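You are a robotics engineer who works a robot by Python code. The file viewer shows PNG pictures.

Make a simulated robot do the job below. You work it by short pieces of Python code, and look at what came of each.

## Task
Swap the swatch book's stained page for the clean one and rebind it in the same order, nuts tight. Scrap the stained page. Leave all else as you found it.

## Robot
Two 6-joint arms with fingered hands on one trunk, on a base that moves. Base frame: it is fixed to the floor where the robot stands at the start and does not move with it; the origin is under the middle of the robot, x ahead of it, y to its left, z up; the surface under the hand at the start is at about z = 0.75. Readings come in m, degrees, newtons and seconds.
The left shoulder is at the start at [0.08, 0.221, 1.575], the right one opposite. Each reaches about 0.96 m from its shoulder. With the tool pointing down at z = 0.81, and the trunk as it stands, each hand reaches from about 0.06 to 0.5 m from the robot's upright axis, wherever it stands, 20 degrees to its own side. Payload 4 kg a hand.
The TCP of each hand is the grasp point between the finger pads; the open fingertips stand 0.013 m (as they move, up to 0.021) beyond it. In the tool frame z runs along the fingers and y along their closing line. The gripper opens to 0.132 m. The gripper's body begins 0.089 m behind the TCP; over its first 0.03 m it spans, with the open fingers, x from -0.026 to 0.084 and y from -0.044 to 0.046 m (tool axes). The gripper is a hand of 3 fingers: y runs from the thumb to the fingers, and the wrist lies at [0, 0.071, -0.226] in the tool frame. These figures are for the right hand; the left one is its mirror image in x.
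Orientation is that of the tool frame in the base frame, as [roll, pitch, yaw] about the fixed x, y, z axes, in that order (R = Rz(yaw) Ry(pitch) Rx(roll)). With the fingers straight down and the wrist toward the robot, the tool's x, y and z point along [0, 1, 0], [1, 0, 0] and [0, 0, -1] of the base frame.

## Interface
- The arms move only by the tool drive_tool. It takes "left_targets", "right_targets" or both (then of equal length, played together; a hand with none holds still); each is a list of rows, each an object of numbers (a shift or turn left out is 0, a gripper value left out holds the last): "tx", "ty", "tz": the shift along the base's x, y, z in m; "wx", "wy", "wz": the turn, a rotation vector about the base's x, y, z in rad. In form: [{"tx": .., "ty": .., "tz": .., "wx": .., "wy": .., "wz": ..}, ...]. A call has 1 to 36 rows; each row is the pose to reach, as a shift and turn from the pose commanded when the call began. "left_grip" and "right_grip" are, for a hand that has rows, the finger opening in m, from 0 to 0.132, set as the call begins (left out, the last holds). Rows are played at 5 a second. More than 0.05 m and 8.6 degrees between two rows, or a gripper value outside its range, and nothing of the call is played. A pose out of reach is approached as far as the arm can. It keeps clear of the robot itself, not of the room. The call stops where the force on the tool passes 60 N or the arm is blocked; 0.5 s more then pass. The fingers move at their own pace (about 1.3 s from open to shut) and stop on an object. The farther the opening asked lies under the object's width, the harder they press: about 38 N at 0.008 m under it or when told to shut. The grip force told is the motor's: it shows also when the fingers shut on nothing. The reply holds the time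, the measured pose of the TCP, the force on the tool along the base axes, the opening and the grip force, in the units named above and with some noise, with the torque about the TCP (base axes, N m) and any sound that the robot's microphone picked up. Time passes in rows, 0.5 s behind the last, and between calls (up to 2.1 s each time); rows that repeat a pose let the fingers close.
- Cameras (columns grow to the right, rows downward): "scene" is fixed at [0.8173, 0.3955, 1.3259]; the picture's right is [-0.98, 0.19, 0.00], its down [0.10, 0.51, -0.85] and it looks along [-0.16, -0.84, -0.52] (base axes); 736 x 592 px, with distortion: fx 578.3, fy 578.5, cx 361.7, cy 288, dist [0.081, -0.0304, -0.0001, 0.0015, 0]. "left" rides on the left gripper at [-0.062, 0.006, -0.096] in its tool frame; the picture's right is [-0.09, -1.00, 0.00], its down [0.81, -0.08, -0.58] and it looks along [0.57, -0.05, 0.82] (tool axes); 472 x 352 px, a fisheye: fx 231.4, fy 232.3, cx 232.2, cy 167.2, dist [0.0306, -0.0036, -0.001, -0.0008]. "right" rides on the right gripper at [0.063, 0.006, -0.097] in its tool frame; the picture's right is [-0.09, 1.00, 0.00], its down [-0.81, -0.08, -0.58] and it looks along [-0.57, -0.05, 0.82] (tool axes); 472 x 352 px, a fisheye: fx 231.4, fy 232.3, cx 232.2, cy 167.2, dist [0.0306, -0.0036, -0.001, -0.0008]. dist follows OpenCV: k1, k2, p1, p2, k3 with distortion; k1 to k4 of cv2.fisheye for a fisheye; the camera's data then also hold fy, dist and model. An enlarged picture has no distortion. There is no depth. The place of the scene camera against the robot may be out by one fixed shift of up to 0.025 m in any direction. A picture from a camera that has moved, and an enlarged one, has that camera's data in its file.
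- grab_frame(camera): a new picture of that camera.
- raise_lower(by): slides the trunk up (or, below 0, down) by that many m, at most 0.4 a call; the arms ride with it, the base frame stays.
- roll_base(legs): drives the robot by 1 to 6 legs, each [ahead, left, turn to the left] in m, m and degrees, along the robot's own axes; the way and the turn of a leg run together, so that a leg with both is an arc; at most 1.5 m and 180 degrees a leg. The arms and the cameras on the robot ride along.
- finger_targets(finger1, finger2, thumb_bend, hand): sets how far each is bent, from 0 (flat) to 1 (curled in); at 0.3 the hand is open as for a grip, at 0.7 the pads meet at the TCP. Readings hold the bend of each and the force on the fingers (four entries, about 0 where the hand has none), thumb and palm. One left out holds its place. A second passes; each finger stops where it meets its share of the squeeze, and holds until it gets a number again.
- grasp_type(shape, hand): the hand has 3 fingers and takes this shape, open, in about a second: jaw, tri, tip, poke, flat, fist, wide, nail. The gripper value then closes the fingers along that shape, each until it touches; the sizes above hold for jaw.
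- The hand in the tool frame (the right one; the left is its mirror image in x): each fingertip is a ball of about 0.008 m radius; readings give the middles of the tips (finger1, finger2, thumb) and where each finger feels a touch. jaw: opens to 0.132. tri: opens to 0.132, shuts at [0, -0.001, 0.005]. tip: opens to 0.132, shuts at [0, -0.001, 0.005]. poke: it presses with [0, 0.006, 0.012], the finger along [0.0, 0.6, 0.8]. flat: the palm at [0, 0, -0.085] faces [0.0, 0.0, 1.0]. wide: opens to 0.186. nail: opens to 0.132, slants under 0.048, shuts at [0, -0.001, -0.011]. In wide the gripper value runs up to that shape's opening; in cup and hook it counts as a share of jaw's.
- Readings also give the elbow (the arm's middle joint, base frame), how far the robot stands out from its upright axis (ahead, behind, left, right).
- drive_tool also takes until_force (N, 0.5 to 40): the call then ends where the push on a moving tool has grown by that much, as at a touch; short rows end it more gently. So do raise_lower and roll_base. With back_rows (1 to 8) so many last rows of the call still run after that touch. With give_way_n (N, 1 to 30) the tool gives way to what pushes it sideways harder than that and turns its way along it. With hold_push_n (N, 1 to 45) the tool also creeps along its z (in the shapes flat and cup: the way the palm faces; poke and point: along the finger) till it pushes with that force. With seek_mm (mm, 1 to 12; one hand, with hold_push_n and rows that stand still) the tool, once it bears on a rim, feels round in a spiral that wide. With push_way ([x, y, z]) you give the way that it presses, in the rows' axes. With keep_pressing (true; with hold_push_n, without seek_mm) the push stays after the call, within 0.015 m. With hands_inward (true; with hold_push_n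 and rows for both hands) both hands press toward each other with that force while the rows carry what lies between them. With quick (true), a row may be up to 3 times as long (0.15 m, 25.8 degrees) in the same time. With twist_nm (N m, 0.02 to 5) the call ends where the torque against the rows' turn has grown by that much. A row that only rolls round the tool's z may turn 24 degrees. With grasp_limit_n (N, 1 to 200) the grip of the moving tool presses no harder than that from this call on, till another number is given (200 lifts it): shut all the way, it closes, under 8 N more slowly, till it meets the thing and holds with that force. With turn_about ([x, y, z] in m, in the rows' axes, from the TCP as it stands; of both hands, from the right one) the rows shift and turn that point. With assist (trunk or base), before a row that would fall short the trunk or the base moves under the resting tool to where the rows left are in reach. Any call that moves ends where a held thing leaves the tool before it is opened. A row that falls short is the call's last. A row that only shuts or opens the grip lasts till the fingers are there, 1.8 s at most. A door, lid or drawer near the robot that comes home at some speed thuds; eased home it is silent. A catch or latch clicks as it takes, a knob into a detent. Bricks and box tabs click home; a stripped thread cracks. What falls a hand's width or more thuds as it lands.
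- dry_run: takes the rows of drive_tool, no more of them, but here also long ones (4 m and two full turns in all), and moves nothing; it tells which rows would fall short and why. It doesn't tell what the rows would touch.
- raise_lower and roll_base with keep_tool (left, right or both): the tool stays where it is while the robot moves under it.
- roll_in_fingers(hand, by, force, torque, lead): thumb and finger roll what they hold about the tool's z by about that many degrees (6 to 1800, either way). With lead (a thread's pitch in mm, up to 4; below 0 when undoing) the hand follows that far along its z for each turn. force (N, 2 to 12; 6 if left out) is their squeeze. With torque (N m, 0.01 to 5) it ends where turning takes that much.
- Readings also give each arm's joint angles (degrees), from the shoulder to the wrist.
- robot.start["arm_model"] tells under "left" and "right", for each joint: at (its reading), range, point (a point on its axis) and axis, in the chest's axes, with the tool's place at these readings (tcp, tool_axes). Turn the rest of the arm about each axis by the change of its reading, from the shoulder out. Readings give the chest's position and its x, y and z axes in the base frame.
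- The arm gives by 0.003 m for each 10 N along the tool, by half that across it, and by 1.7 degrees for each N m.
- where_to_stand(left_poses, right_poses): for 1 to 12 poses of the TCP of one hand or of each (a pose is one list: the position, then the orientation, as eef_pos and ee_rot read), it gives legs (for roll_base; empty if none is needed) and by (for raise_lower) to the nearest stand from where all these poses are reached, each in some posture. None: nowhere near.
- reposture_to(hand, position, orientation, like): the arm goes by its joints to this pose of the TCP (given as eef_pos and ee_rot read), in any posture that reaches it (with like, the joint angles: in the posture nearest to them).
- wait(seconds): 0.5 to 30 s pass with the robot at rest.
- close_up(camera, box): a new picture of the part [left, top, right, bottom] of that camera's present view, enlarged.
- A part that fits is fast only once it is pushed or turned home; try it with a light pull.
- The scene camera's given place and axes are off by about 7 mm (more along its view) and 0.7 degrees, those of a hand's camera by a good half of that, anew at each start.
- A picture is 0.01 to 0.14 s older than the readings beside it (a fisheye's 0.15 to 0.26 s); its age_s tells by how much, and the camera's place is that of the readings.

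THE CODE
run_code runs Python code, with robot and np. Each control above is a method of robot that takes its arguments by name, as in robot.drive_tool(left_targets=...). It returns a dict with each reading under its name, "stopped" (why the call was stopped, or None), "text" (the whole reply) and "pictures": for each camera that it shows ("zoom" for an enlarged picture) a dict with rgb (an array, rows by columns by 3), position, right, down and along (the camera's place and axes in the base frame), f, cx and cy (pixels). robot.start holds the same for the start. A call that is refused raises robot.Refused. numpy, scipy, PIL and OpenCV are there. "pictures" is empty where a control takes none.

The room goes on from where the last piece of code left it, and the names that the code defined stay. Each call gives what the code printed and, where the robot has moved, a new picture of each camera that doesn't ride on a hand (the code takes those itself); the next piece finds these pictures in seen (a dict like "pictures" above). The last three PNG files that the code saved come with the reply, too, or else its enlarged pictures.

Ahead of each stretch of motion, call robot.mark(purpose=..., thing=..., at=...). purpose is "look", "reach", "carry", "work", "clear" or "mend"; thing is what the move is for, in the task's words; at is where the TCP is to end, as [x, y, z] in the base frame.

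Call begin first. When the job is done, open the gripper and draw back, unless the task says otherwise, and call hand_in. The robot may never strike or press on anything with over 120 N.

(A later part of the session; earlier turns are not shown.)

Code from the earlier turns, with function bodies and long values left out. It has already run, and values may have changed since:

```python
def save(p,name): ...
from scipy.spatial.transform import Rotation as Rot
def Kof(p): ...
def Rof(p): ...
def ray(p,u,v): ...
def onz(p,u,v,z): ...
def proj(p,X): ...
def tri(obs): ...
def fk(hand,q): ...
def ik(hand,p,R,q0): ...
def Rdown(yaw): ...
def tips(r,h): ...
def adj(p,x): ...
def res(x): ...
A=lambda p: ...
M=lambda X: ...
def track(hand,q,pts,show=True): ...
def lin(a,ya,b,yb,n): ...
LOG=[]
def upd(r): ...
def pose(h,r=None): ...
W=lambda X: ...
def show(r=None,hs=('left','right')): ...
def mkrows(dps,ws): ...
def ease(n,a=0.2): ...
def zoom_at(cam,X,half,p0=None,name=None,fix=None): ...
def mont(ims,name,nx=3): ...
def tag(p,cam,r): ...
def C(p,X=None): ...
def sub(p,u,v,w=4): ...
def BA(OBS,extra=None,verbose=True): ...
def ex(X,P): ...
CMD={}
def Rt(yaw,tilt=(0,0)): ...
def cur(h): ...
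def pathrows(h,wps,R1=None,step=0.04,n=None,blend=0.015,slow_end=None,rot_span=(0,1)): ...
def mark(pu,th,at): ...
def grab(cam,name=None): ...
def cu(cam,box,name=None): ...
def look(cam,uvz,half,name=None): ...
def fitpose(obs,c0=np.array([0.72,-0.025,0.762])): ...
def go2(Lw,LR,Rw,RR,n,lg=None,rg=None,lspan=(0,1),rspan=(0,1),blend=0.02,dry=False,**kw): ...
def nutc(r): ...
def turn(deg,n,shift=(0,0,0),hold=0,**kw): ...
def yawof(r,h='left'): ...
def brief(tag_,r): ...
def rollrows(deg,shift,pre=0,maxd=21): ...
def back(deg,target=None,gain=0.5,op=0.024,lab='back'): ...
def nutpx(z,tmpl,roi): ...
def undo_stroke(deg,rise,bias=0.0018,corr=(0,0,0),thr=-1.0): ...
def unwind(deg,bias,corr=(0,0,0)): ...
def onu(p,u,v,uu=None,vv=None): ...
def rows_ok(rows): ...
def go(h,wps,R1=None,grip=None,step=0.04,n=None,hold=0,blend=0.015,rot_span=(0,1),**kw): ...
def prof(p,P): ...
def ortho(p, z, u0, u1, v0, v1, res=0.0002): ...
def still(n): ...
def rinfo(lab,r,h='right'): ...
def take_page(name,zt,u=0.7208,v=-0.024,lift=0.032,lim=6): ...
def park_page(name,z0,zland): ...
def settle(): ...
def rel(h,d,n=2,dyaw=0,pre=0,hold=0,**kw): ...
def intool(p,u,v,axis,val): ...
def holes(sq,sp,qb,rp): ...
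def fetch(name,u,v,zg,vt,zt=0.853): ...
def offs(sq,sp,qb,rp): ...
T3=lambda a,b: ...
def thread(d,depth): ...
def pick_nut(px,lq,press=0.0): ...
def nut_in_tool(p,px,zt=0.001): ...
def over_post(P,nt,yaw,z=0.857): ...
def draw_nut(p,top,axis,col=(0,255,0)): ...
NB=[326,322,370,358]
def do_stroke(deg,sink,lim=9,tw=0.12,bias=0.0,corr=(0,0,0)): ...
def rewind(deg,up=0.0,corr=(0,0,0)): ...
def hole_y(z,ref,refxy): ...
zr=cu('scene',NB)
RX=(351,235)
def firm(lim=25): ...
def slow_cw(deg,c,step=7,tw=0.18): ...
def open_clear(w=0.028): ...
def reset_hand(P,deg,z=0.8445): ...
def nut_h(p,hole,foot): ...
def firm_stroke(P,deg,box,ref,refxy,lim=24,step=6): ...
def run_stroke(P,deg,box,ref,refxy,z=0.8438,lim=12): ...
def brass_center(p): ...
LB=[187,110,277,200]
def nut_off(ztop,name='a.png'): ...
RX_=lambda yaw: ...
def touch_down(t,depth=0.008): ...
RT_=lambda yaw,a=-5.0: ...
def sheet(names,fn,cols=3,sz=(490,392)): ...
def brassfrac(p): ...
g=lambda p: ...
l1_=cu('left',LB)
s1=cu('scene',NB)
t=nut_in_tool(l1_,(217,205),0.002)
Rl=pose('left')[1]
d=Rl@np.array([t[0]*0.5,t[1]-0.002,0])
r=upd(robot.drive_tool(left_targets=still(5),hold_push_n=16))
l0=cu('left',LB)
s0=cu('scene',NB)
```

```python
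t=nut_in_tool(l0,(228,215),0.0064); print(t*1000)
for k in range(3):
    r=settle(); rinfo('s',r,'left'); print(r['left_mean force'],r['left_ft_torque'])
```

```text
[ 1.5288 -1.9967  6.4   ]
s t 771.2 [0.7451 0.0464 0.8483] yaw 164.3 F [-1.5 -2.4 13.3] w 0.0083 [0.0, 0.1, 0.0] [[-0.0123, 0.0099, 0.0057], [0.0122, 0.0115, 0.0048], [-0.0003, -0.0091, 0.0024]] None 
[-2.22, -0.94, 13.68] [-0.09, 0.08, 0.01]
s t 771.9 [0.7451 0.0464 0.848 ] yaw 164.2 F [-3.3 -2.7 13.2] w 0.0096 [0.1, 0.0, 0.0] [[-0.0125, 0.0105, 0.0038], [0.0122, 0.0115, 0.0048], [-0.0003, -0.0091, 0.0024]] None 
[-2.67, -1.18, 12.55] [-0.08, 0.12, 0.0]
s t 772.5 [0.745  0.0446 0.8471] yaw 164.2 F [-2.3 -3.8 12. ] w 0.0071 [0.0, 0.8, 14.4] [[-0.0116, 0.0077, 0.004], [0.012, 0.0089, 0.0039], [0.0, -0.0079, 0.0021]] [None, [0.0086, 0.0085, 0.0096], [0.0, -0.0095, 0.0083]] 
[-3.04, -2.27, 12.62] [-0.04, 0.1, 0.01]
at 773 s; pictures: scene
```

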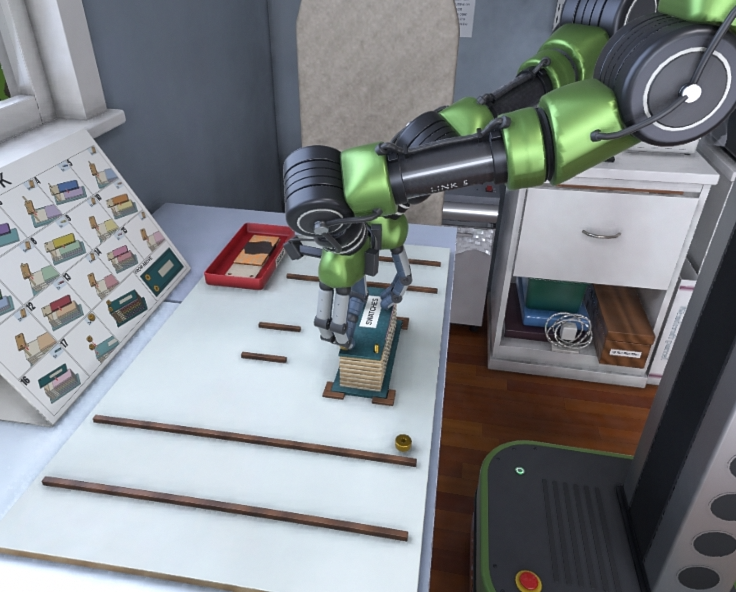

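```python
Rl=pose('left')[1]; d=Rl@np.array([0.0012,-0.0042,0]); d[2]=0; print(M(d))
r=upd(robot.drive_tool(left_targets=mkrows([[0,0,0.005],d*0.7+[0,0,0.0065],d+[0,0,0.006]],[[0,0,0]]*3))); rinfo('up',r,'left')
r=upd(robot.drive_tool(left_targets=still(5),hold_push_n=18)); rinfo('press',r,'left'); print(nutc(r),r['left_ft_torque'],r['left_finger_force'],r['left_mean force'])
l0=cu('left',LB); s0=cu('scene',NB); mont([l0],'a.png',1); mont([s0],'b.png',1)
```

```text
[-0.0023 -0.0037  0.    ]
up t 776.1 [0.7418 0.0435 0.8505] yaw 164.1 F [-0.7 -0.5  0.7] w 0.008 [0.1, 0.3, 0.1] [[-0.0126, 0.0104, 0.0051], [0.0115, 0.0116, 0.0057], [-0.0006, -0.0116, 0.0042]] None 
press t 777.8 [0.7423 0.0434 0.8403] yaw 164.4 F [-1.3 -0.3  7.8] w 0.0108 [0.1, 0.0, 0.1] [[-0.0123, 0.0138, 0.0049], [0.0117, 0.0127, 0.0046], [0.0002, -0.0131, 0.0035]] None 
(array([-0.0008,  0.0028]), np.float64(0.015929466685570035)) [0.01, 0.03, 0.17] 6.2 [-1.52, 0.07, 7.91]
at 778 s; pictures: scene, a.png, b.png
```

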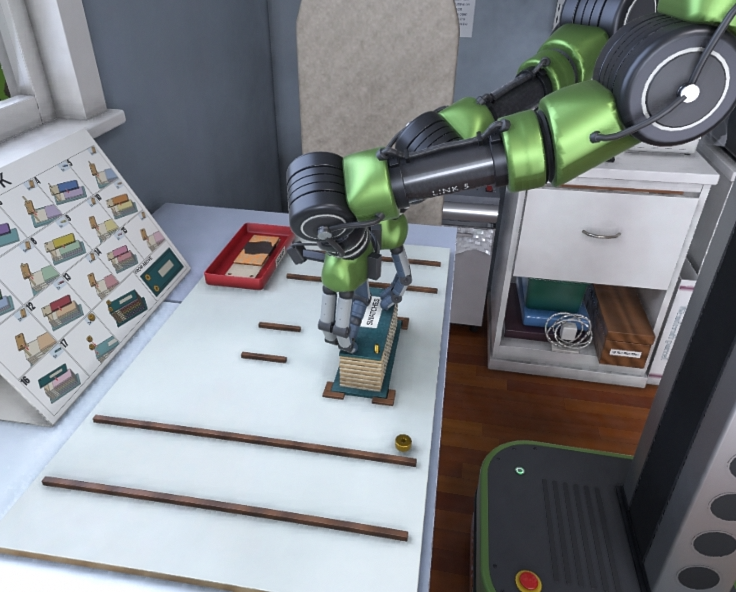

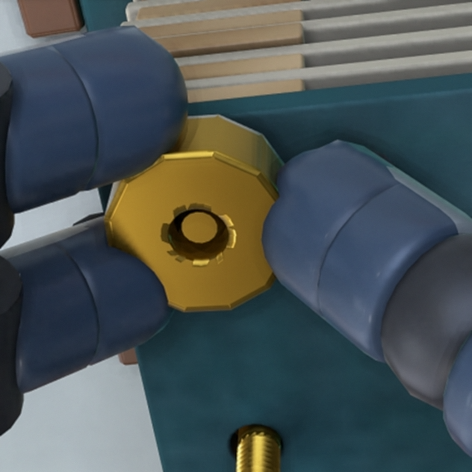

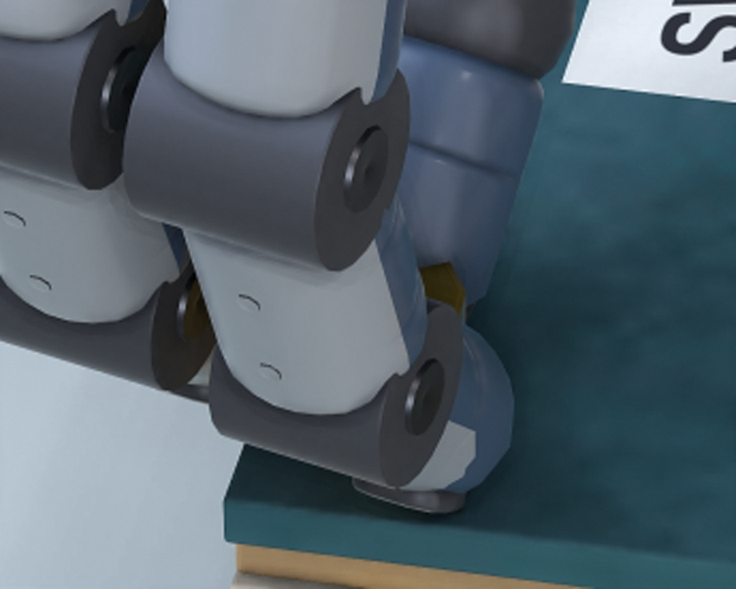

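```python
def turn_push(deg,push=None,c=(0,0.0028),step=13,**kw):
    n=int(np.ceil(abs(deg)/step)); piv=pose('left')[1]@np.array([c[0],c[1],0]); ws=[np.array([0,0,np.radians(deg)*k/n]) for k in range(1,n+1)]
    rows=mkrows([piv-Rot.from_rotvec(w).apply(piv) for w in ws],ws)
    if push: kw['hold_push_n']=push
    r=upd(robot.drive_tool(left_targets=rows,**kw)); rinfo('turn',r,'left'); print('   T',r['left_ft_torque'],'motor',r['left_finger_force']); return r
ims=[l0]
for k in range(2):
    r=turn_push(12,None,step=6); ims.append(cu('left',LB))
mont(ims,'a.png',3)
```

```text
turn t 779.5 [0.7436 0.0423 0.8404] yaw 175.9 F [-1.5 -0.2  6.1] w 0.0073 [0.3, 3.9, 2.2] [[-0.0119, 0.0092, 0.0051], [0.0117, 0.0127, 0.0046], [0.0, -0.0115, 0.0034]] [None, [0.0106, 0.0108, 0.0106], [-0.0001, -0.012, 0.0128]] 
   T [0.2, 0.06, -0.01] motor 1.1
turn t 780.9 [0.7435 0.0422 0.8405] yaw 188.1 F [-3.2  0.7 19.1] w 0.0099 [0.0, 0.9, 0.9] [[-0.012, 0.013, 0.0048], [0.0117, 0.0127, 0.0046], [0.0, -0.0115, 0.0034]] [None, [0.0086, 0.0103, 0.0051], [0.0, -0.0074, 0.0061]] 
   T [-0.04, 0.14, 0.12] motor 4.8
at 781 s; pictures: scene, a.png
```

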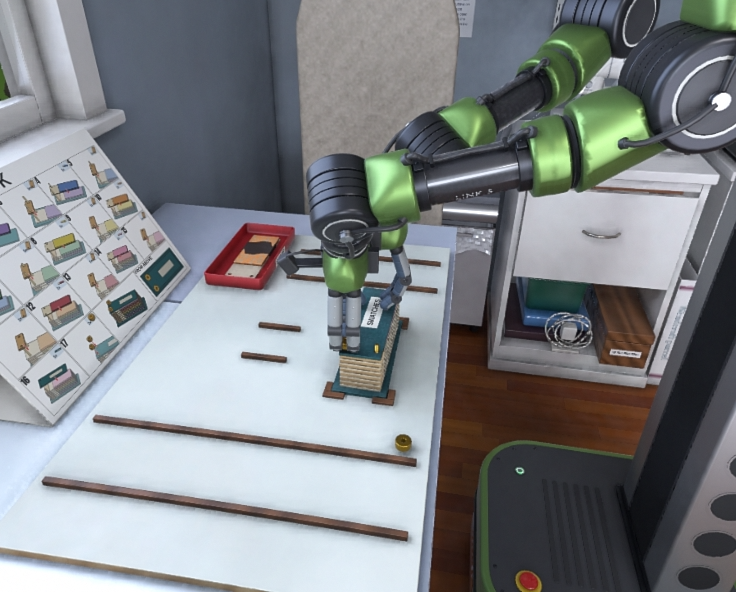

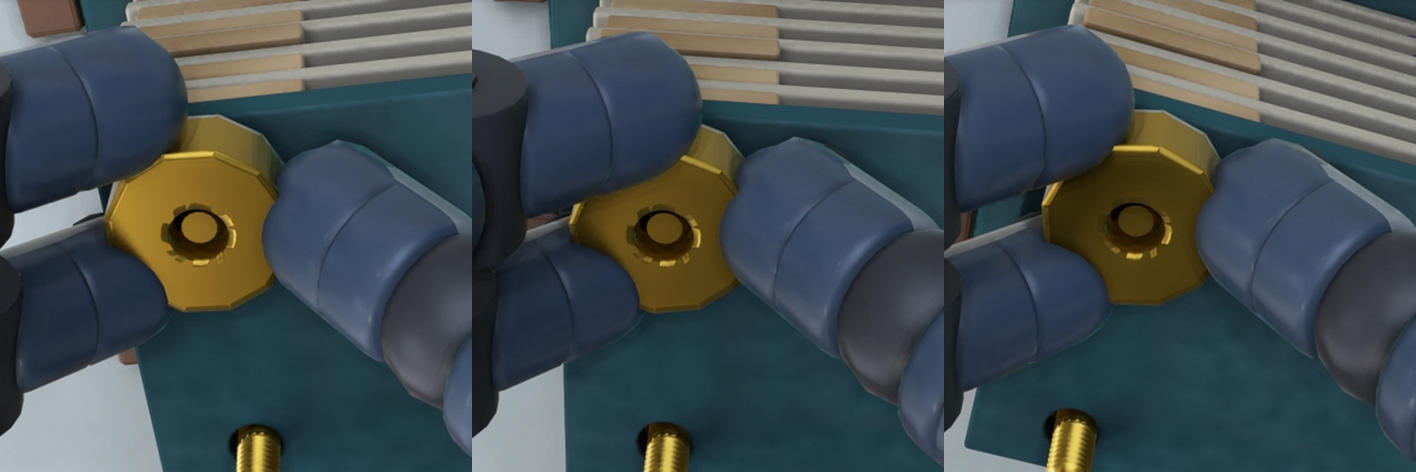

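```python
ims=[]
for k in range(2):
    r=turn_push(30,None,c=(-0.001,0.003),step=7.5); ims.append(cu('left',LB))
for k in range(3):
    r=settle(); rinfo('s',r,'left'); print(r['left_mean force'],r['left_ft_torque'],r['left_finger_force'])
mont(ims,'a.png',2); z=cu('scene',NB,'b.png'); print(hole_y(z,zr,RX))
```

```text
turn t 783.3 [0.7462 0.0415 0.8409] yaw 218.0 F [-0.7  0.1 11.7] w 0.006 [1.9, 5.1, 0.4] [[-0.0115, 0.0115, 0.0049], [0.0118, 0.0137, 0.0055], [-0.0002, -0.0102, 0.0036]] [[-0.0066, 0.0097, 0.012], [0.0108, 0.0128, 0.0093], None] 
   T [-0.21, 0.05, -0.07] motor 0.8
turn t 785.2 [0.748  0.0434 0.8392] yaw 248.0 F [-1.2 -1.   8.5] w 0.0091 [0.0, 0.0, 0.1] [[-0.0125, 0.0098, 0.0046], [0.0119, 0.0134, 0.0045], [0.0002, -0.0105, 0.0033]] None 
   T [-0.07, 0.1, 0.05] motor 5.7
s t 786.0 [0.7461 0.0455 0.8412] yaw 247.8 F [-3.4  1.6 10.9] w 0.0063 [4.0, 13.1, 0.8] [[-0.012, 0.0078, 0.004], [0.013, 0.011, 0.0048], [-0.0002, -0.0089, 0.0024]] [[-0.008, 0.0073, 0.0081], [0.011, 0.0103, 0.0098], [0.0006, -0.0031, 0.0021]] 
[-2.07, 1.55, 7.54] [0.02, 0.16, -0.02] 1.6
s t 786.5 [0.7463 0.0454 0.8414] yaw 247.8 F [-3.7  2.6 10.5] w 0.0057 [4.6, 12.8, 0.1] [[-0.012, 0.0078, 0.004], [0.013, 0.011, 0.0048], [-0.0002, -0.01, 0.0036]] [[-0.0082, 0.0082, 0.0095], [0.0107, 0.01, 0.0104], None] 
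[-2.37, 2.61, 10.53] [0.01, 0.14, -0.07] 1.3
s t 787.0 [0.7463 0.0454 0.8414] yaw 247.8 F [-4.4  1.  10.6] w 0.0058 [4.5, 12.9, 0.1] [[-0.012, 0.0078, 0.004], [0.013, 0.011, 0.0048], [-0.0002, -0.01, 0.0036]] [[-0.0083, 0.0079, 0.0085], [0.0114, 0.0098, 0.0093], None] 
[-2.32, 2.36, 10.47] [0.04, 0.13, -0.02] 0.7
(-23, 31, 0.4)
at 787 s; pictures: scene, a.png, b.png
```

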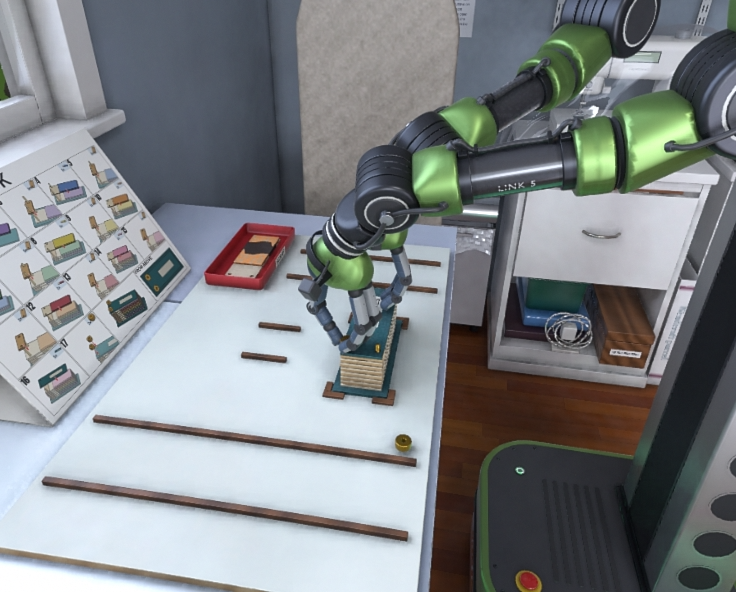

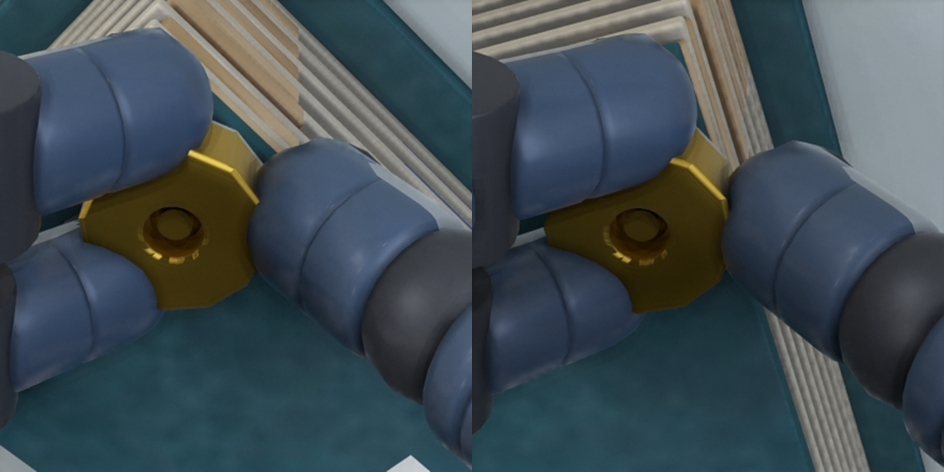

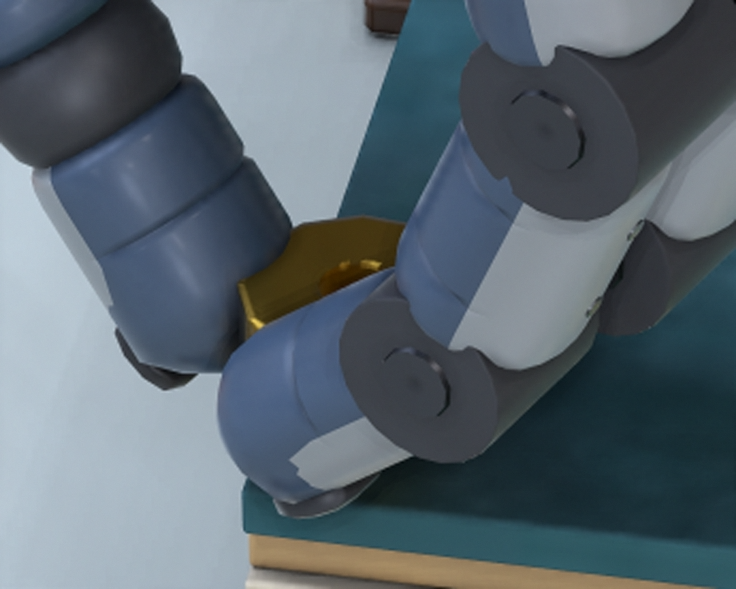

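```python
P=[0.7413,0.0473]
CMD.clear(); now=M(pose('left')[0]); tgt=np.array([P[0],P[1]-0.0005,0.8465])
d=tgt-now
n=6; s=[0.0,0.2,0.4,0.6,0.8,1.0]
rows=mkrows([W(d*k) for k in (0.6,1,1,1,1,1)],[[0,0,np.radians(-100)*k] for k in s])
r=upd(robot.drive_tool(left_targets=rows,left_grip=0.028)); rinfo('back',r,'left')
t=nut_off(0.842,'a.png'); z=cu('scene',NB,'b.png'); print(hole_y(z,zr,RX)); lr=look('right',[0.7413,0.0473,0.838],26,'c.png')
```

```text
Traceback (most recent call last):
  File "code174", line 7, in <module>
    r=upd(robot.drive_tool(left_targets=rows,left_grip=0.028)); rinfo('back',r,'left')
          ~~~~~~~~~~~~~~~~^^^^^^^^^^^^^^^^^^^^^^^^^^^^^^^^^^^
Refused: row 2 steps farther than a row can; nothing moved
at 787 s; pictures: scene
```

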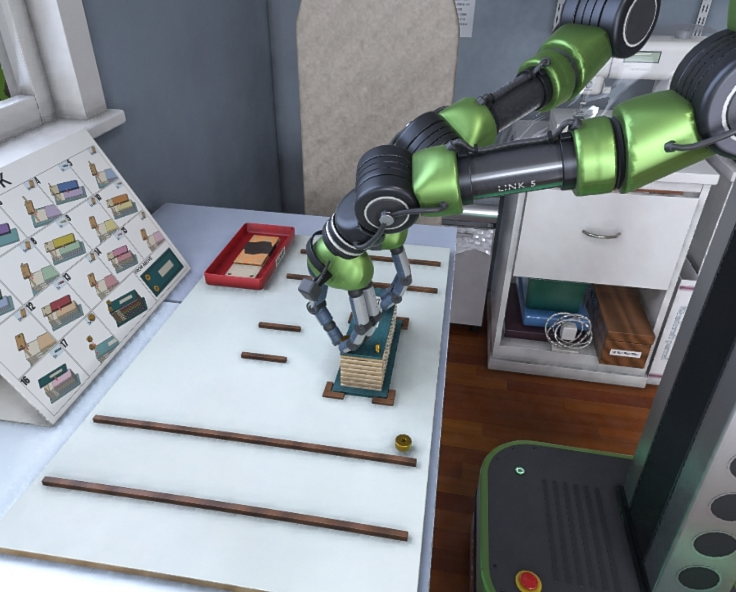

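```python
CMD.clear(); now=M(pose('left')[0]); d=W(np.array([P[0],P[1]-0.0005,0.8465])-now)+np.array([0,0,0.002])
w0=Rot.from_matrix(RX_(248)@RT_(248,-2.5).T)
ws=[(w0**0.5).as_rotvec(),w0.as_rotvec()]+[(Rot.from_rotvec([0,0,np.radians(-20*k)])*w0).as_rotvec() for k in range(1,6)]
rows=mkrows([d*0.6]+[d]*6,ws)
r=upd(robot.drive_tool(left_targets=rows,left_grip=0.027)); rinfo('back',r,'left')
t=nut_off(0.842,'a.png'); z=cu('scene',NB,'b.png'); print(hole_y(z,zr,RX)); lr=look('right',[0.7413,0.0473,0.838],26,'c.png')
```

```text
back t 789.0 [0.7423 0.0452 0.8437] yaw 148.0 F [0.3 0.3 0.2] w 0.0284 [0.0, 0.1, 0.1] [[-0.0121, 0.0223, 0.0054], [0.012, 0.0219, 0.0053], [0.0007, -0.0222, 0.0044]] None 
nut px 230 217 w 183 tool mm [ 1.5 -0.5  1.7]
(8, 49, 0.64)
at 790 s; pictures: scene, a.png, b.png, c.png
```

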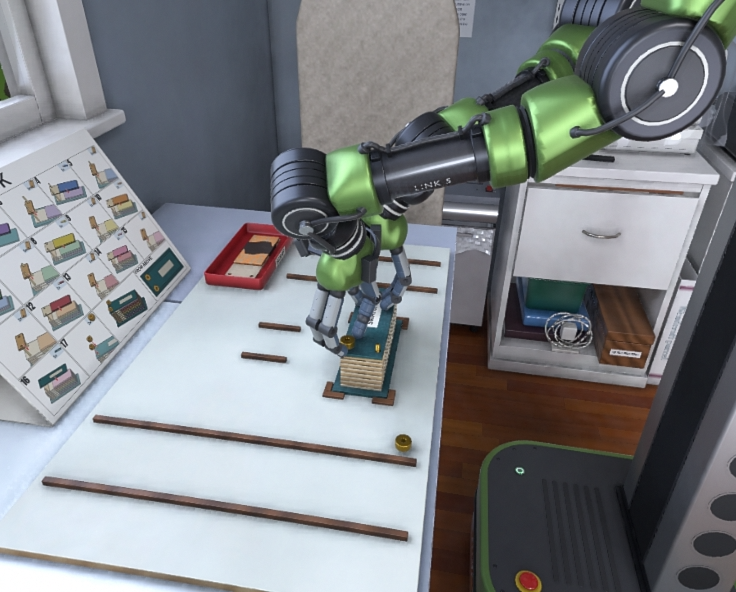

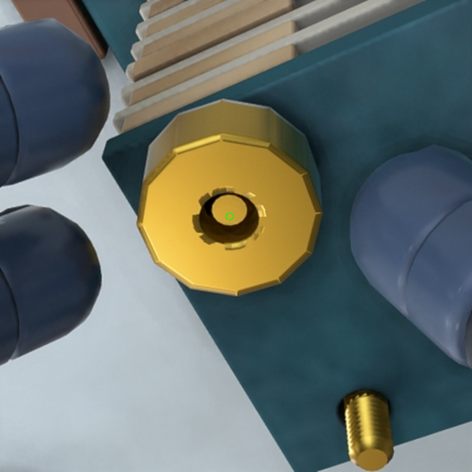

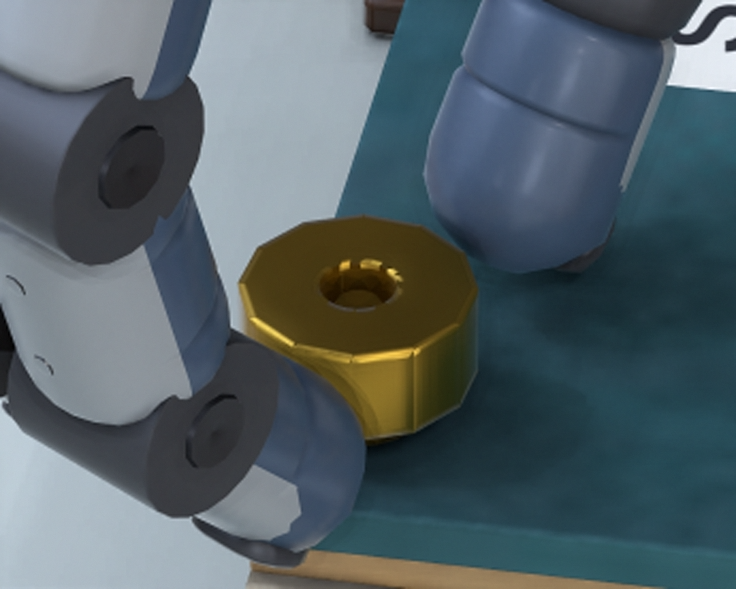

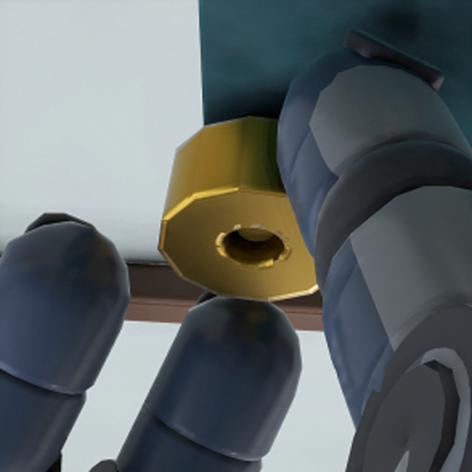

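```python
r=upd(robot.drive_tool(left_targets=mkrows([[0,0,-0.0006],[0,0,-0.001],[0,0,-0.001]],[[0,0,0]]*3),left_grip=0.0095,grasp_limit_n=10)); rinfo('grip',r,'left'); print(nutc(r),r['left_ft_torque'],r['left_finger_force'])
for k in range(2):
    r=settle(); rinfo('s',r,'left'); print(nutc(r),r['left_mean force'],r['left_ft_torque'],r['left_finger_force'])
l0=cu('left',LB,'a.png')
```

```text
grip t 791.8 [0.742  0.0458 0.8467] yaw 148.0 F [-2.4 -2.1  8.1] w 0.0114 [1.7, 3.3, 10.3] [[-0.0123, 0.0085, 0.0026], [0.0115, 0.0089, 0.0033], [-0.0002, -0.0081, 0.0008]] [[-0.0063, 0.0069, 0.0106], [0.0092, 0.0069, 0.0115], [0.0001, -0.0087, 0.0091]] 
(array([-0.0003,  0.0045]), np.float64(0.012616086994996957)) [-0.04, 0.08, -0.03] 9.3
s t 792.4 [0.7417 0.0453 0.8468] yaw 148.0 F [-1.5 -1.3 10.3] w 0.0096 [0.9, 1.4, 13.3] [[-0.0124, 0.0087, 0.0041], [0.0114, 0.01, 0.0042], [-0.0002, -0.0081, 0.0008]] [[-0.0082, 0.0066, 0.0089], [0.0066, 0.0075, 0.0115], [0.0012, -0.0079, 0.0082]] 
(array([-0.0002,  0.0047]), np.float64(0.012796572278433652)) [-2.27, -1.04, 9.38] [-0.01, 0.09, 0.0] 3.8
s t 793.0 [0.7419 0.0456 0.8467] yaw 148.0 F [-1.3 -1.7  8.9] w 0.0106 [1.6, 2.3, 14.1] [[-0.0123, 0.0094, 0.0039], [0.0114, 0.01, 0.0042], [-0.0002, -0.0081, 0.0008]] [[-0.0067, 0.0064, 0.0102], [0.0069, 0.0072, 0.0116], [0.0005, -0.0072, 0.0075]] 
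(array([-0.0003,  0.0047]), np.float64(0.012847590142953945)) [-1.93, -0.57, 9.69] [-0.03, 0.06, 0.0] 8.9
at 793 s; pictures: scene, a.png
```

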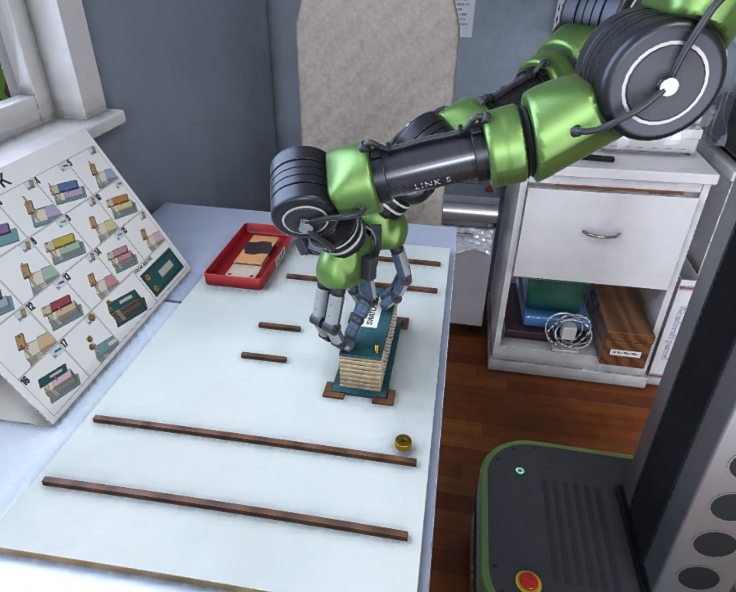

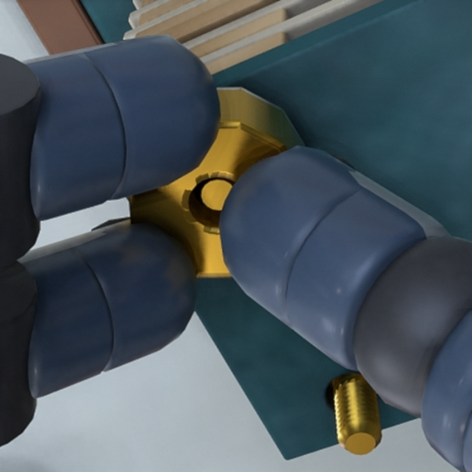

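```python
t=nut_in_tool(l0,(212,200),0.005); print(t*1000)
ims=[l0]
for dg in (12,12):
    r=turn_push(dg,None,c=(0,0.002),step=6); ims.append(cu('left',LB))
mont(ims,'a.png',3)
```

```text
[-0.3992  1.8535  5.    ]
turn t 796.5 [0.7424 0.0455 0.8468] yaw 159.7 F [ 0.4 -0.9  2.9] w 0.0112 [0.3, 1.1, 2.0] [[-0.0119, 0.0076, 0.002], [0.0121, 0.0092, 0.0035], [0.0007, -0.0074, 0.0]] [None, [0.0077, 0.008, 0.0119], [0.0002, -0.0084, 0.0108]] 
   T [0.07, 0.03, 0.01] motor 9.4
turn t 797.8 [0.7426 0.0457 0.8473] yaw 172.0 F [-1.2 -0.2 10.4] w 0.0082 [0.1, 0.1, 9.2] [[-0.012, 0.0112, 0.005], [0.0119, 0.0117, 0.0053], [-0.0002, -0.0093, 0.0013]] [None, None, [-0.0007, -0.0094, 0.008]] 
   T [-0.08, 0.05, 0.01] motor 0.9
at 798 s; pictures: scene, a.png
```

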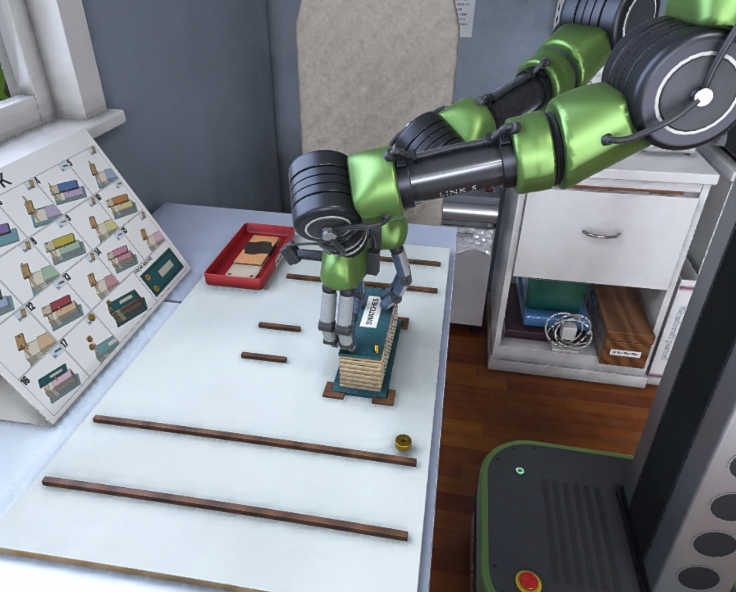

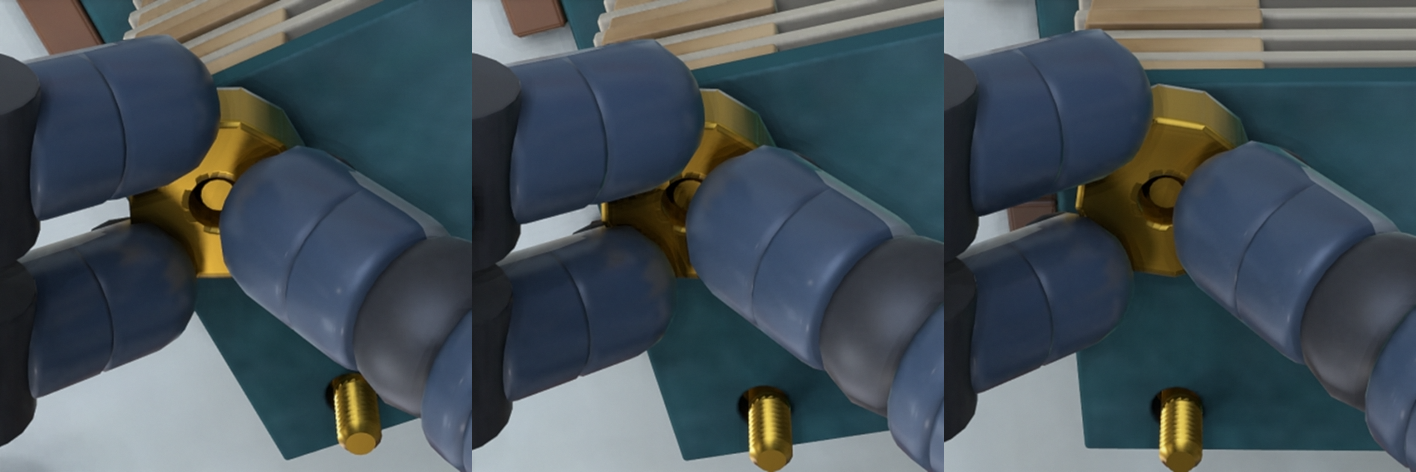

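```python
def sounds(r):
    for ln_ in r['text'].split('\n'):
        if ':' not in ln_ or any(k in ln_.lower() for k in ('sound','heard','crack','click','microph','thud')): print('!!',ln_)
_upd=upd
def upd(r):
    sounds(r); return _upd(r)
r=upd(robot.drive_tool(left_targets=mkrows([[0,0,0],[0,0,-0.0004]],[[0,0,0]]*2),left_grip=0.0155,grasp_limit_n=10)); rinfo('slide',r,'left'); print(nutc(r),r['left_finger_force'])
t=nut_off(0.8407,'a.png')
```

```text
slide t 801.5 [0.7434 0.0456 0.8431] yaw 172.0 F [ 0.2 -1.3  0.8] w 0.0148 [0.0, 0.1, 0.0] [[-0.0117, 0.0159, 0.0049], [0.012, 0.0155, 0.005], [0.0003, -0.017, 0.0037]] None 
(array([-0.0001,  0.0015]), np.float64(0.018500406334557087)) 0.0
nut px 220 217 w 182 tool mm [2.5 2.3 2.4]
at 802 s; pictures: scene, a.png
```

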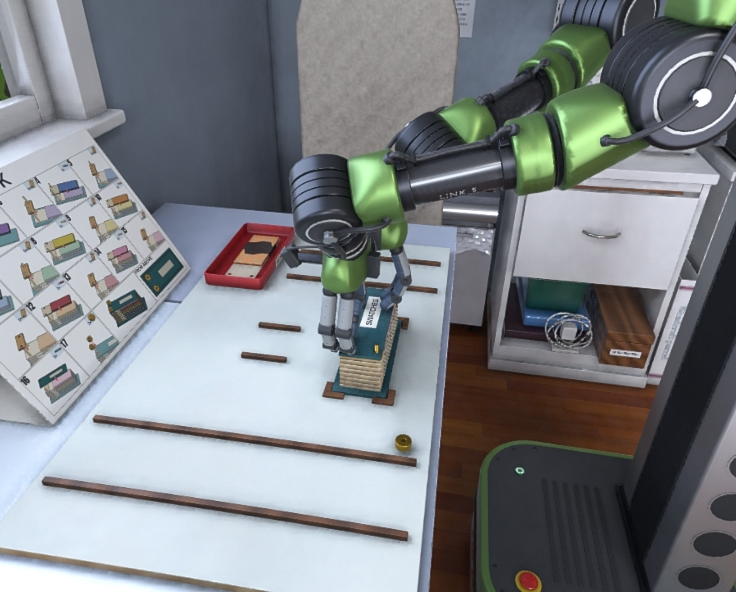

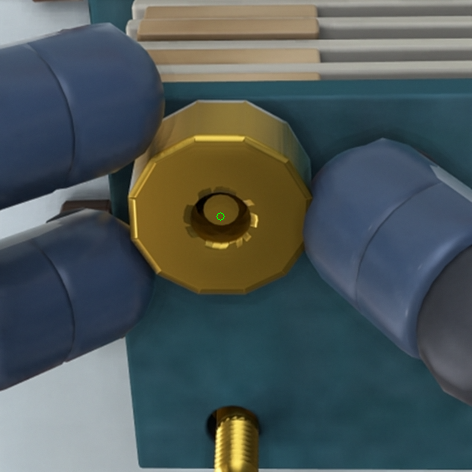

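```python
r=upd(robot.drive_tool(left_targets=mkrows([[0,0,-0.0008*k] for k in (1,2,3,4,5)],[[0,0,0]]*5),until_force=1.5)); rinfo('touch',r,'left')
t=nut_off(0.8407,'a.png'); lr=look('right',[0.7413,0.0473,0.836],26,'c.png')
```

```text
touch t 802.5 [0.7437 0.0458 0.8436] yaw 172.0 F [0.  0.2 0.6] w 0.0144 [0.1, 0.1, 0.1] [[-0.0117, 0.0159, 0.0049], [0.0118, 0.0162, 0.0045], [0.0003, -0.017, 0.0037]] None stopped in row 2 (left hand): the force on the tool changed by as much as was asked; the commanded pose now lies on the row's line, as far along as the tool got
nut px 219 220 w 178 tool mm [1.8 0.5 2.9]
at 803 s; pictures: scene, a.png, c.png
```

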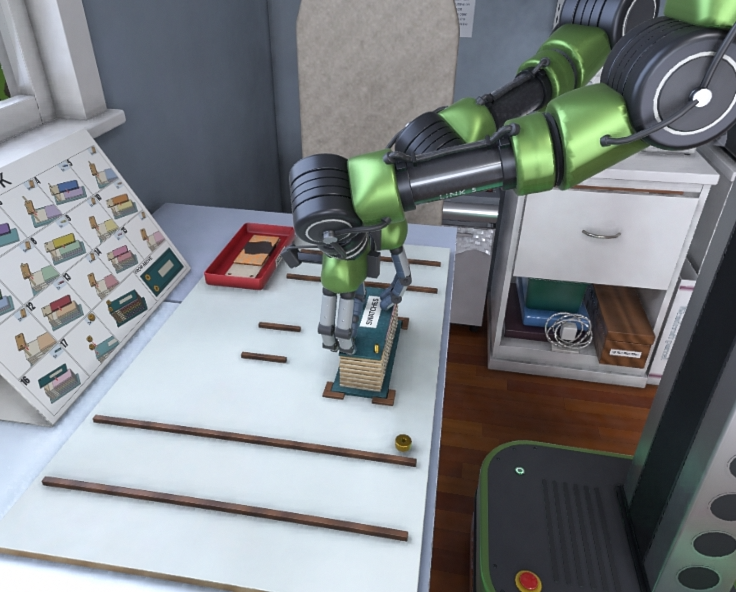

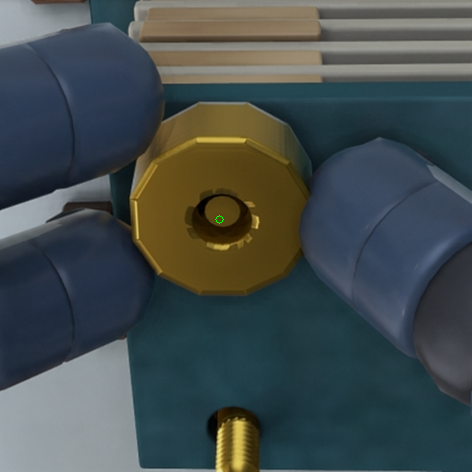

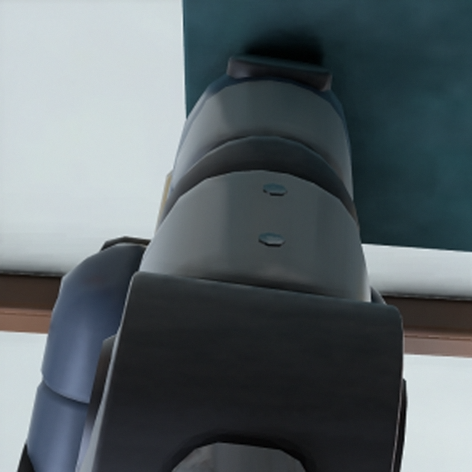

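```python
r=upd(robot.drive_tool(left_targets=mkrows([[0,0,0.0002]]*3,[[0,0,0]]*3),left_grip=0.0,grasp_limit_n=10)); rinfo('grip',r,'left'); print(nutc(r),r['left_ft_torque'],r['left_finger_force'])
l0=cu('left',LB,'a.png')
```

```text
grip t 807.0 [0.7416 0.0446 0.8441] yaw 172.0 F [ 1.4 -2.   1.6] w 0.0059 [3.2, 3.5, 5.7] [[-0.012, 0.0064, 0.0049], [0.0118, 0.0083, 0.0047], [-0.0001, -0.0117, 0.0034]] [[-0.0088, 0.0059, 0.0049], [0.009, 0.0058, 0.0052], [0.0002, -0.008, 0.0039]] 
(array([0.0004, 0.0016]), np.float64(0.013273520870791068)) [0.06, -0.01, -0.04] 7.3
at 807 s; pictures: scene, a.png
```

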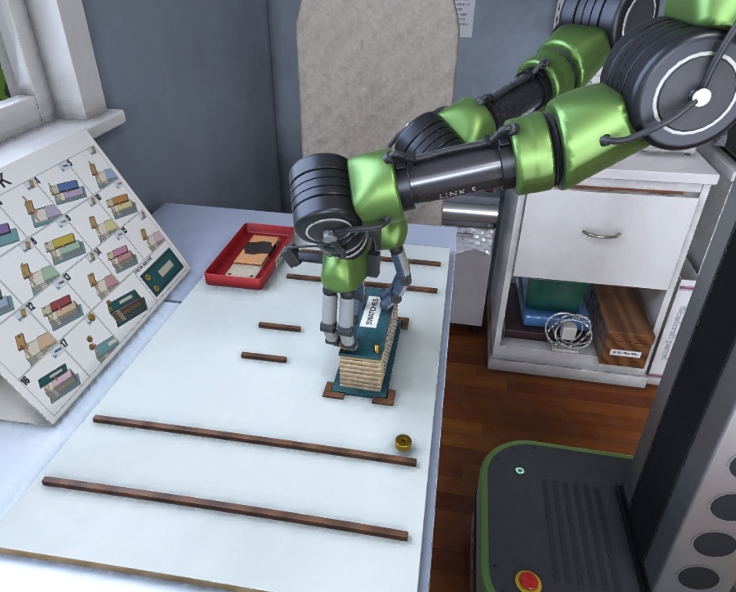

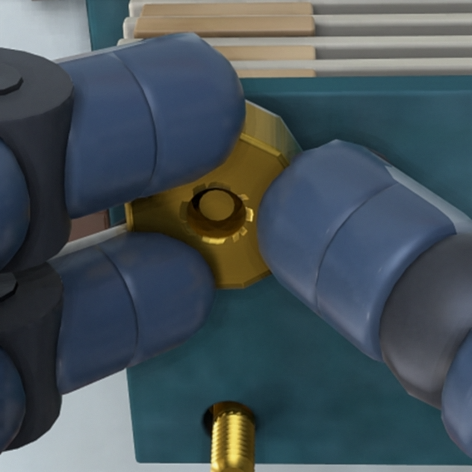

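```python
def stroke(deg,c=(0,0.0016),dz=0.0,step=13,**kw):
    n=int(np.ceil(abs(deg)/step)); piv=pose('left')[1]@np.array([c[0],c[1],0]); ws=[np.array([0,0,np.radians(deg)*k/n]) for k in range(1,n+1)]
    rows=mkrows([piv-Rot.from_rotvec(w).apply(piv)+np.array([0,0,dz*min(1,2*(k+1)/n)]) for k,w in enumerate(ws)],ws)
    r=upd(robot.drive_tool(left_targets=rows,**kw)); rinfo('turn',r,'left'); print('   T',r['left_ft_torque'],'motor',r['left_finger_force'],'rad %.1f'%(nutc(r)[1]*1000),(nutc(r)[0]*1000).round(1)); return r
r=stroke(13,dz=-0.0006); l1_=cu('left',LB)
if r['left_wrist_force'][2]<6: r=stroke(65)
l2_=cu('left',LB); mont([l0,l1_,l2_],'a.png',3)
```

```text
turn t 810.3 [0.7427 0.0442 0.847 ] yaw 185.0 F [-0.4 -4.1  5. ] w 0.0 [0.3, 2.0, 7.7] [[-0.0121, -0.0015, 0.0024], [0.0115, -0.0036, 0.0016], [-0.0001, -0.0052, 0.0014]] [None, [0.0097, -0.0031, 0.0079], [0.0024, -0.0064, 0.0081]] 
   T [-0.04, 0.05, -0.01] motor 9.7 rad 28.0 [ 2.  22.8]
turn t 812.1 [0.7481 0.0469 0.8459] yaw 249.7 F [ 5.8 -2.5  4. ] w 0.0 [0.0, 1.6, 8.4] [[-0.0111, -0.0038, 0.0022], [0.0118, -0.0066, 0.0016], [-0.0003, -0.0017, 0.0007]] [None, [0.0068, -0.0017, 0.0058], [-0.0004, -0.002, 0.0072]] 
   T [0.1, 0.12, -0.01] motor 10.2 rad 21.2 [ -1.8 -22.8]
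at 812 s; pictures: scene, a.png
```

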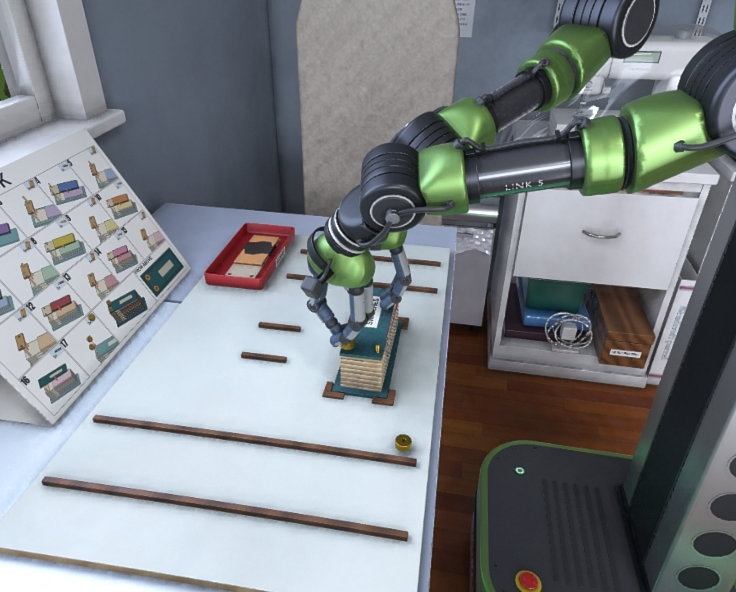

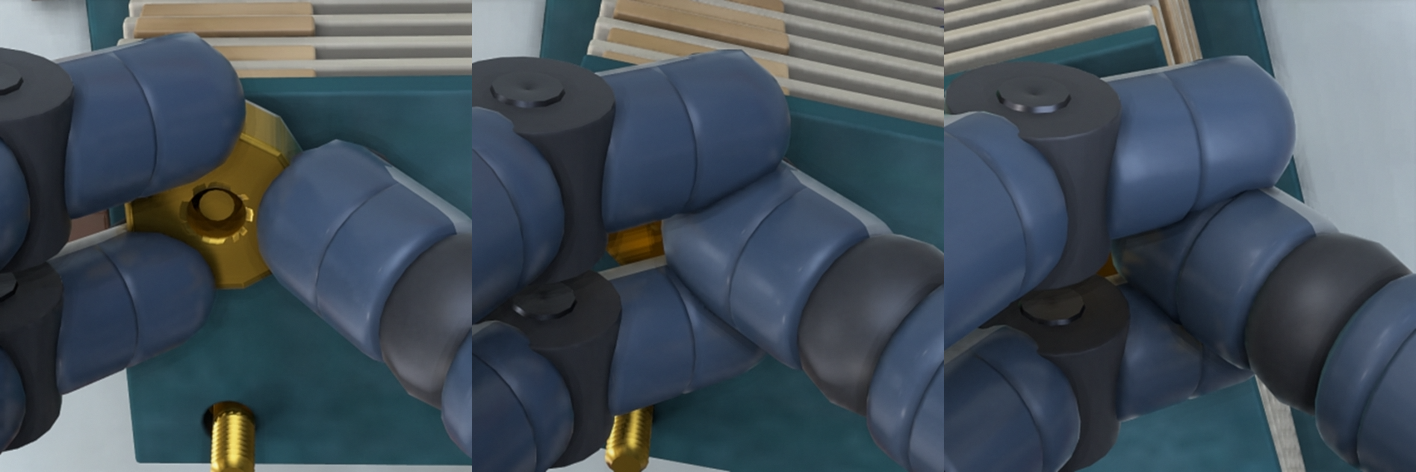

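```python
P=[0.742,0.046]
r=upd(robot.drive_tool(left_targets=mkrows([W([-0.002,0,0.002]),W([-0.004,-0.0005,0.003])],[[0,0,0]]*2),left_grip=0.028,grasp_limit_n=200)); rinfo('open',r,'left')
z=cu('scene',NB,'b.png'); print(hole_y(z,zr,RX))
now=M(pose('left')[0]); corr=np.array([P[0]-now[0],P[1]-now[1],0.8455-now[2]])*0.8
r=upd(robot.drive_tool(left_targets=rollrows(-102,corr))); rinfo('back',r,'left')
t=nut_off(0.8407,'a.png')
```

```text
open t 815.6 [0.7394 0.0465 0.8446] yaw 249.8 F [ 0.1 -0.3 -0.3] w 0.0299 [0.1, 0.0, 0.1] [[-0.0126, 0.0246, 0.0049], [0.0117, 0.0246, 0.0053], [0.0003, -0.0234, 0.0038]] None 
(4, 50, 0.74)
back t 817.7 [0.7422 0.0437 0.8466] yaw 147.7 F [-0.9  0.9  0.4] w 0.0278 [0.0, 0.0, 0.0] [[-0.0124, 0.0215, 0.005], [0.0122, 0.0228, 0.005], [0.0003, -0.0234, 0.0038]] None 
nut px 227 220 w 180 tool mm [4.6 2.1 5.9]
at 818 s; pictures: scene, b.png, a.png
```

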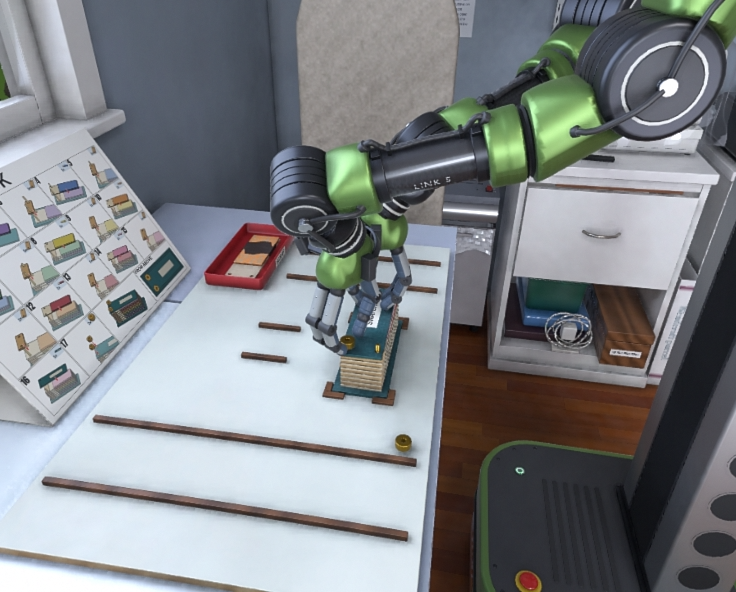

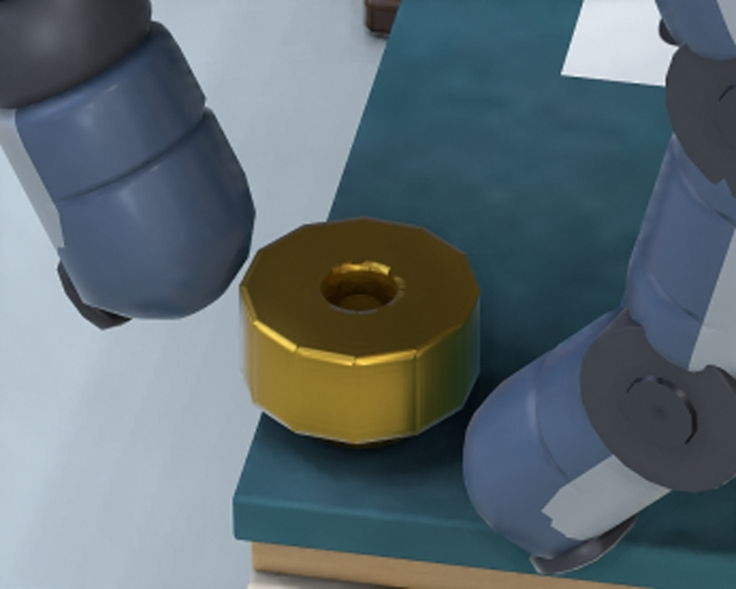

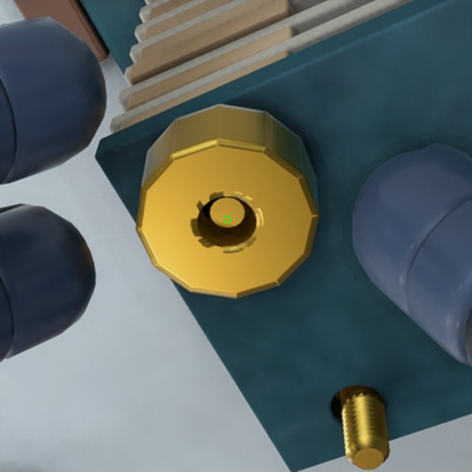

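```python
def acquire(px,ref=(216,206),depth=0.005,w0=0.0155):
    # px: nut centre in the left zoom, seen from about 2 mm above the touch level
    dx=(px[1]-ref[1])/9000; dy=-(px[0]-ref[0])/9000
    d=pose('left')[1]@np.array([dx,dy,0]); d[2]=0
    if np.linalg.norm(d)<0.0005: d*=0
    n=int(round(depth/0.00125))
    rows=mkrows([d]+[d+[0,0,-depth*k/n] for k in range(1,n+1)],[[0,0,0]]*(n+1))
    r=upd(robot.drive_tool(left_targets=rows,left_grip=w0,until_force=2.5)); rinfo('down',r,'left'); return r
r=acquire((224,216))
t=nut_off(0.8407,'b.png')
r=upd(robot.drive_tool(left_targets=mkrows([[0,0,0.0002]]*2,[[0,0,0]]*2),left_grip=0.008,grasp_limit_n=200)); rinfo('grip',r,'left'); print(nutc(r),r['left_finger_force'])
l0=cu('left',LB,'a.png')
```

```text
down t 821.6 [0.7412 0.0447 0.8463] yaw 147.7 F [0.9 0.  1.4] w 0.014 [0.4, 0.6, 1.6] [[-0.0122, 0.0096, 0.0028], [0.0118, 0.0102, 0.0026], [0.0, -0.0085, 0.0]] [[-0.008, 0.0072, 0.0114], [0.0069, 0.008, 0.0115], [0.0009, -0.0086, 0.0106]] stopped in row 4 (left hand): the force on the tool changed by as much as was asked; the commanded pose now lies on the row's line, as far along as the tool got
nut px 216 219 w 133 tool mm [5.5 1.7 5.6]
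grip t 823.1 [0.7406 0.0441 0.8471] yaw 147.7 F [ 0.1 -2.5  2. ] w 0.0089 [1.6, 2.1, 5.0] [[-0.0114, 0.0066, 0.0033], [0.0117, 0.008, 0.003], [0.0, -0.0066, 0.0007]] [[-0.009, 0.0049, 0.0112], [0.0096, 0.0067, 0.011], [0.0008, -0.0069, 0.0116]] 
(array([0.0003, 0.0052]), np.float64(0.011767389320814822)) 11.6
at 823 s; pictures: scene, b.png, a.png
```

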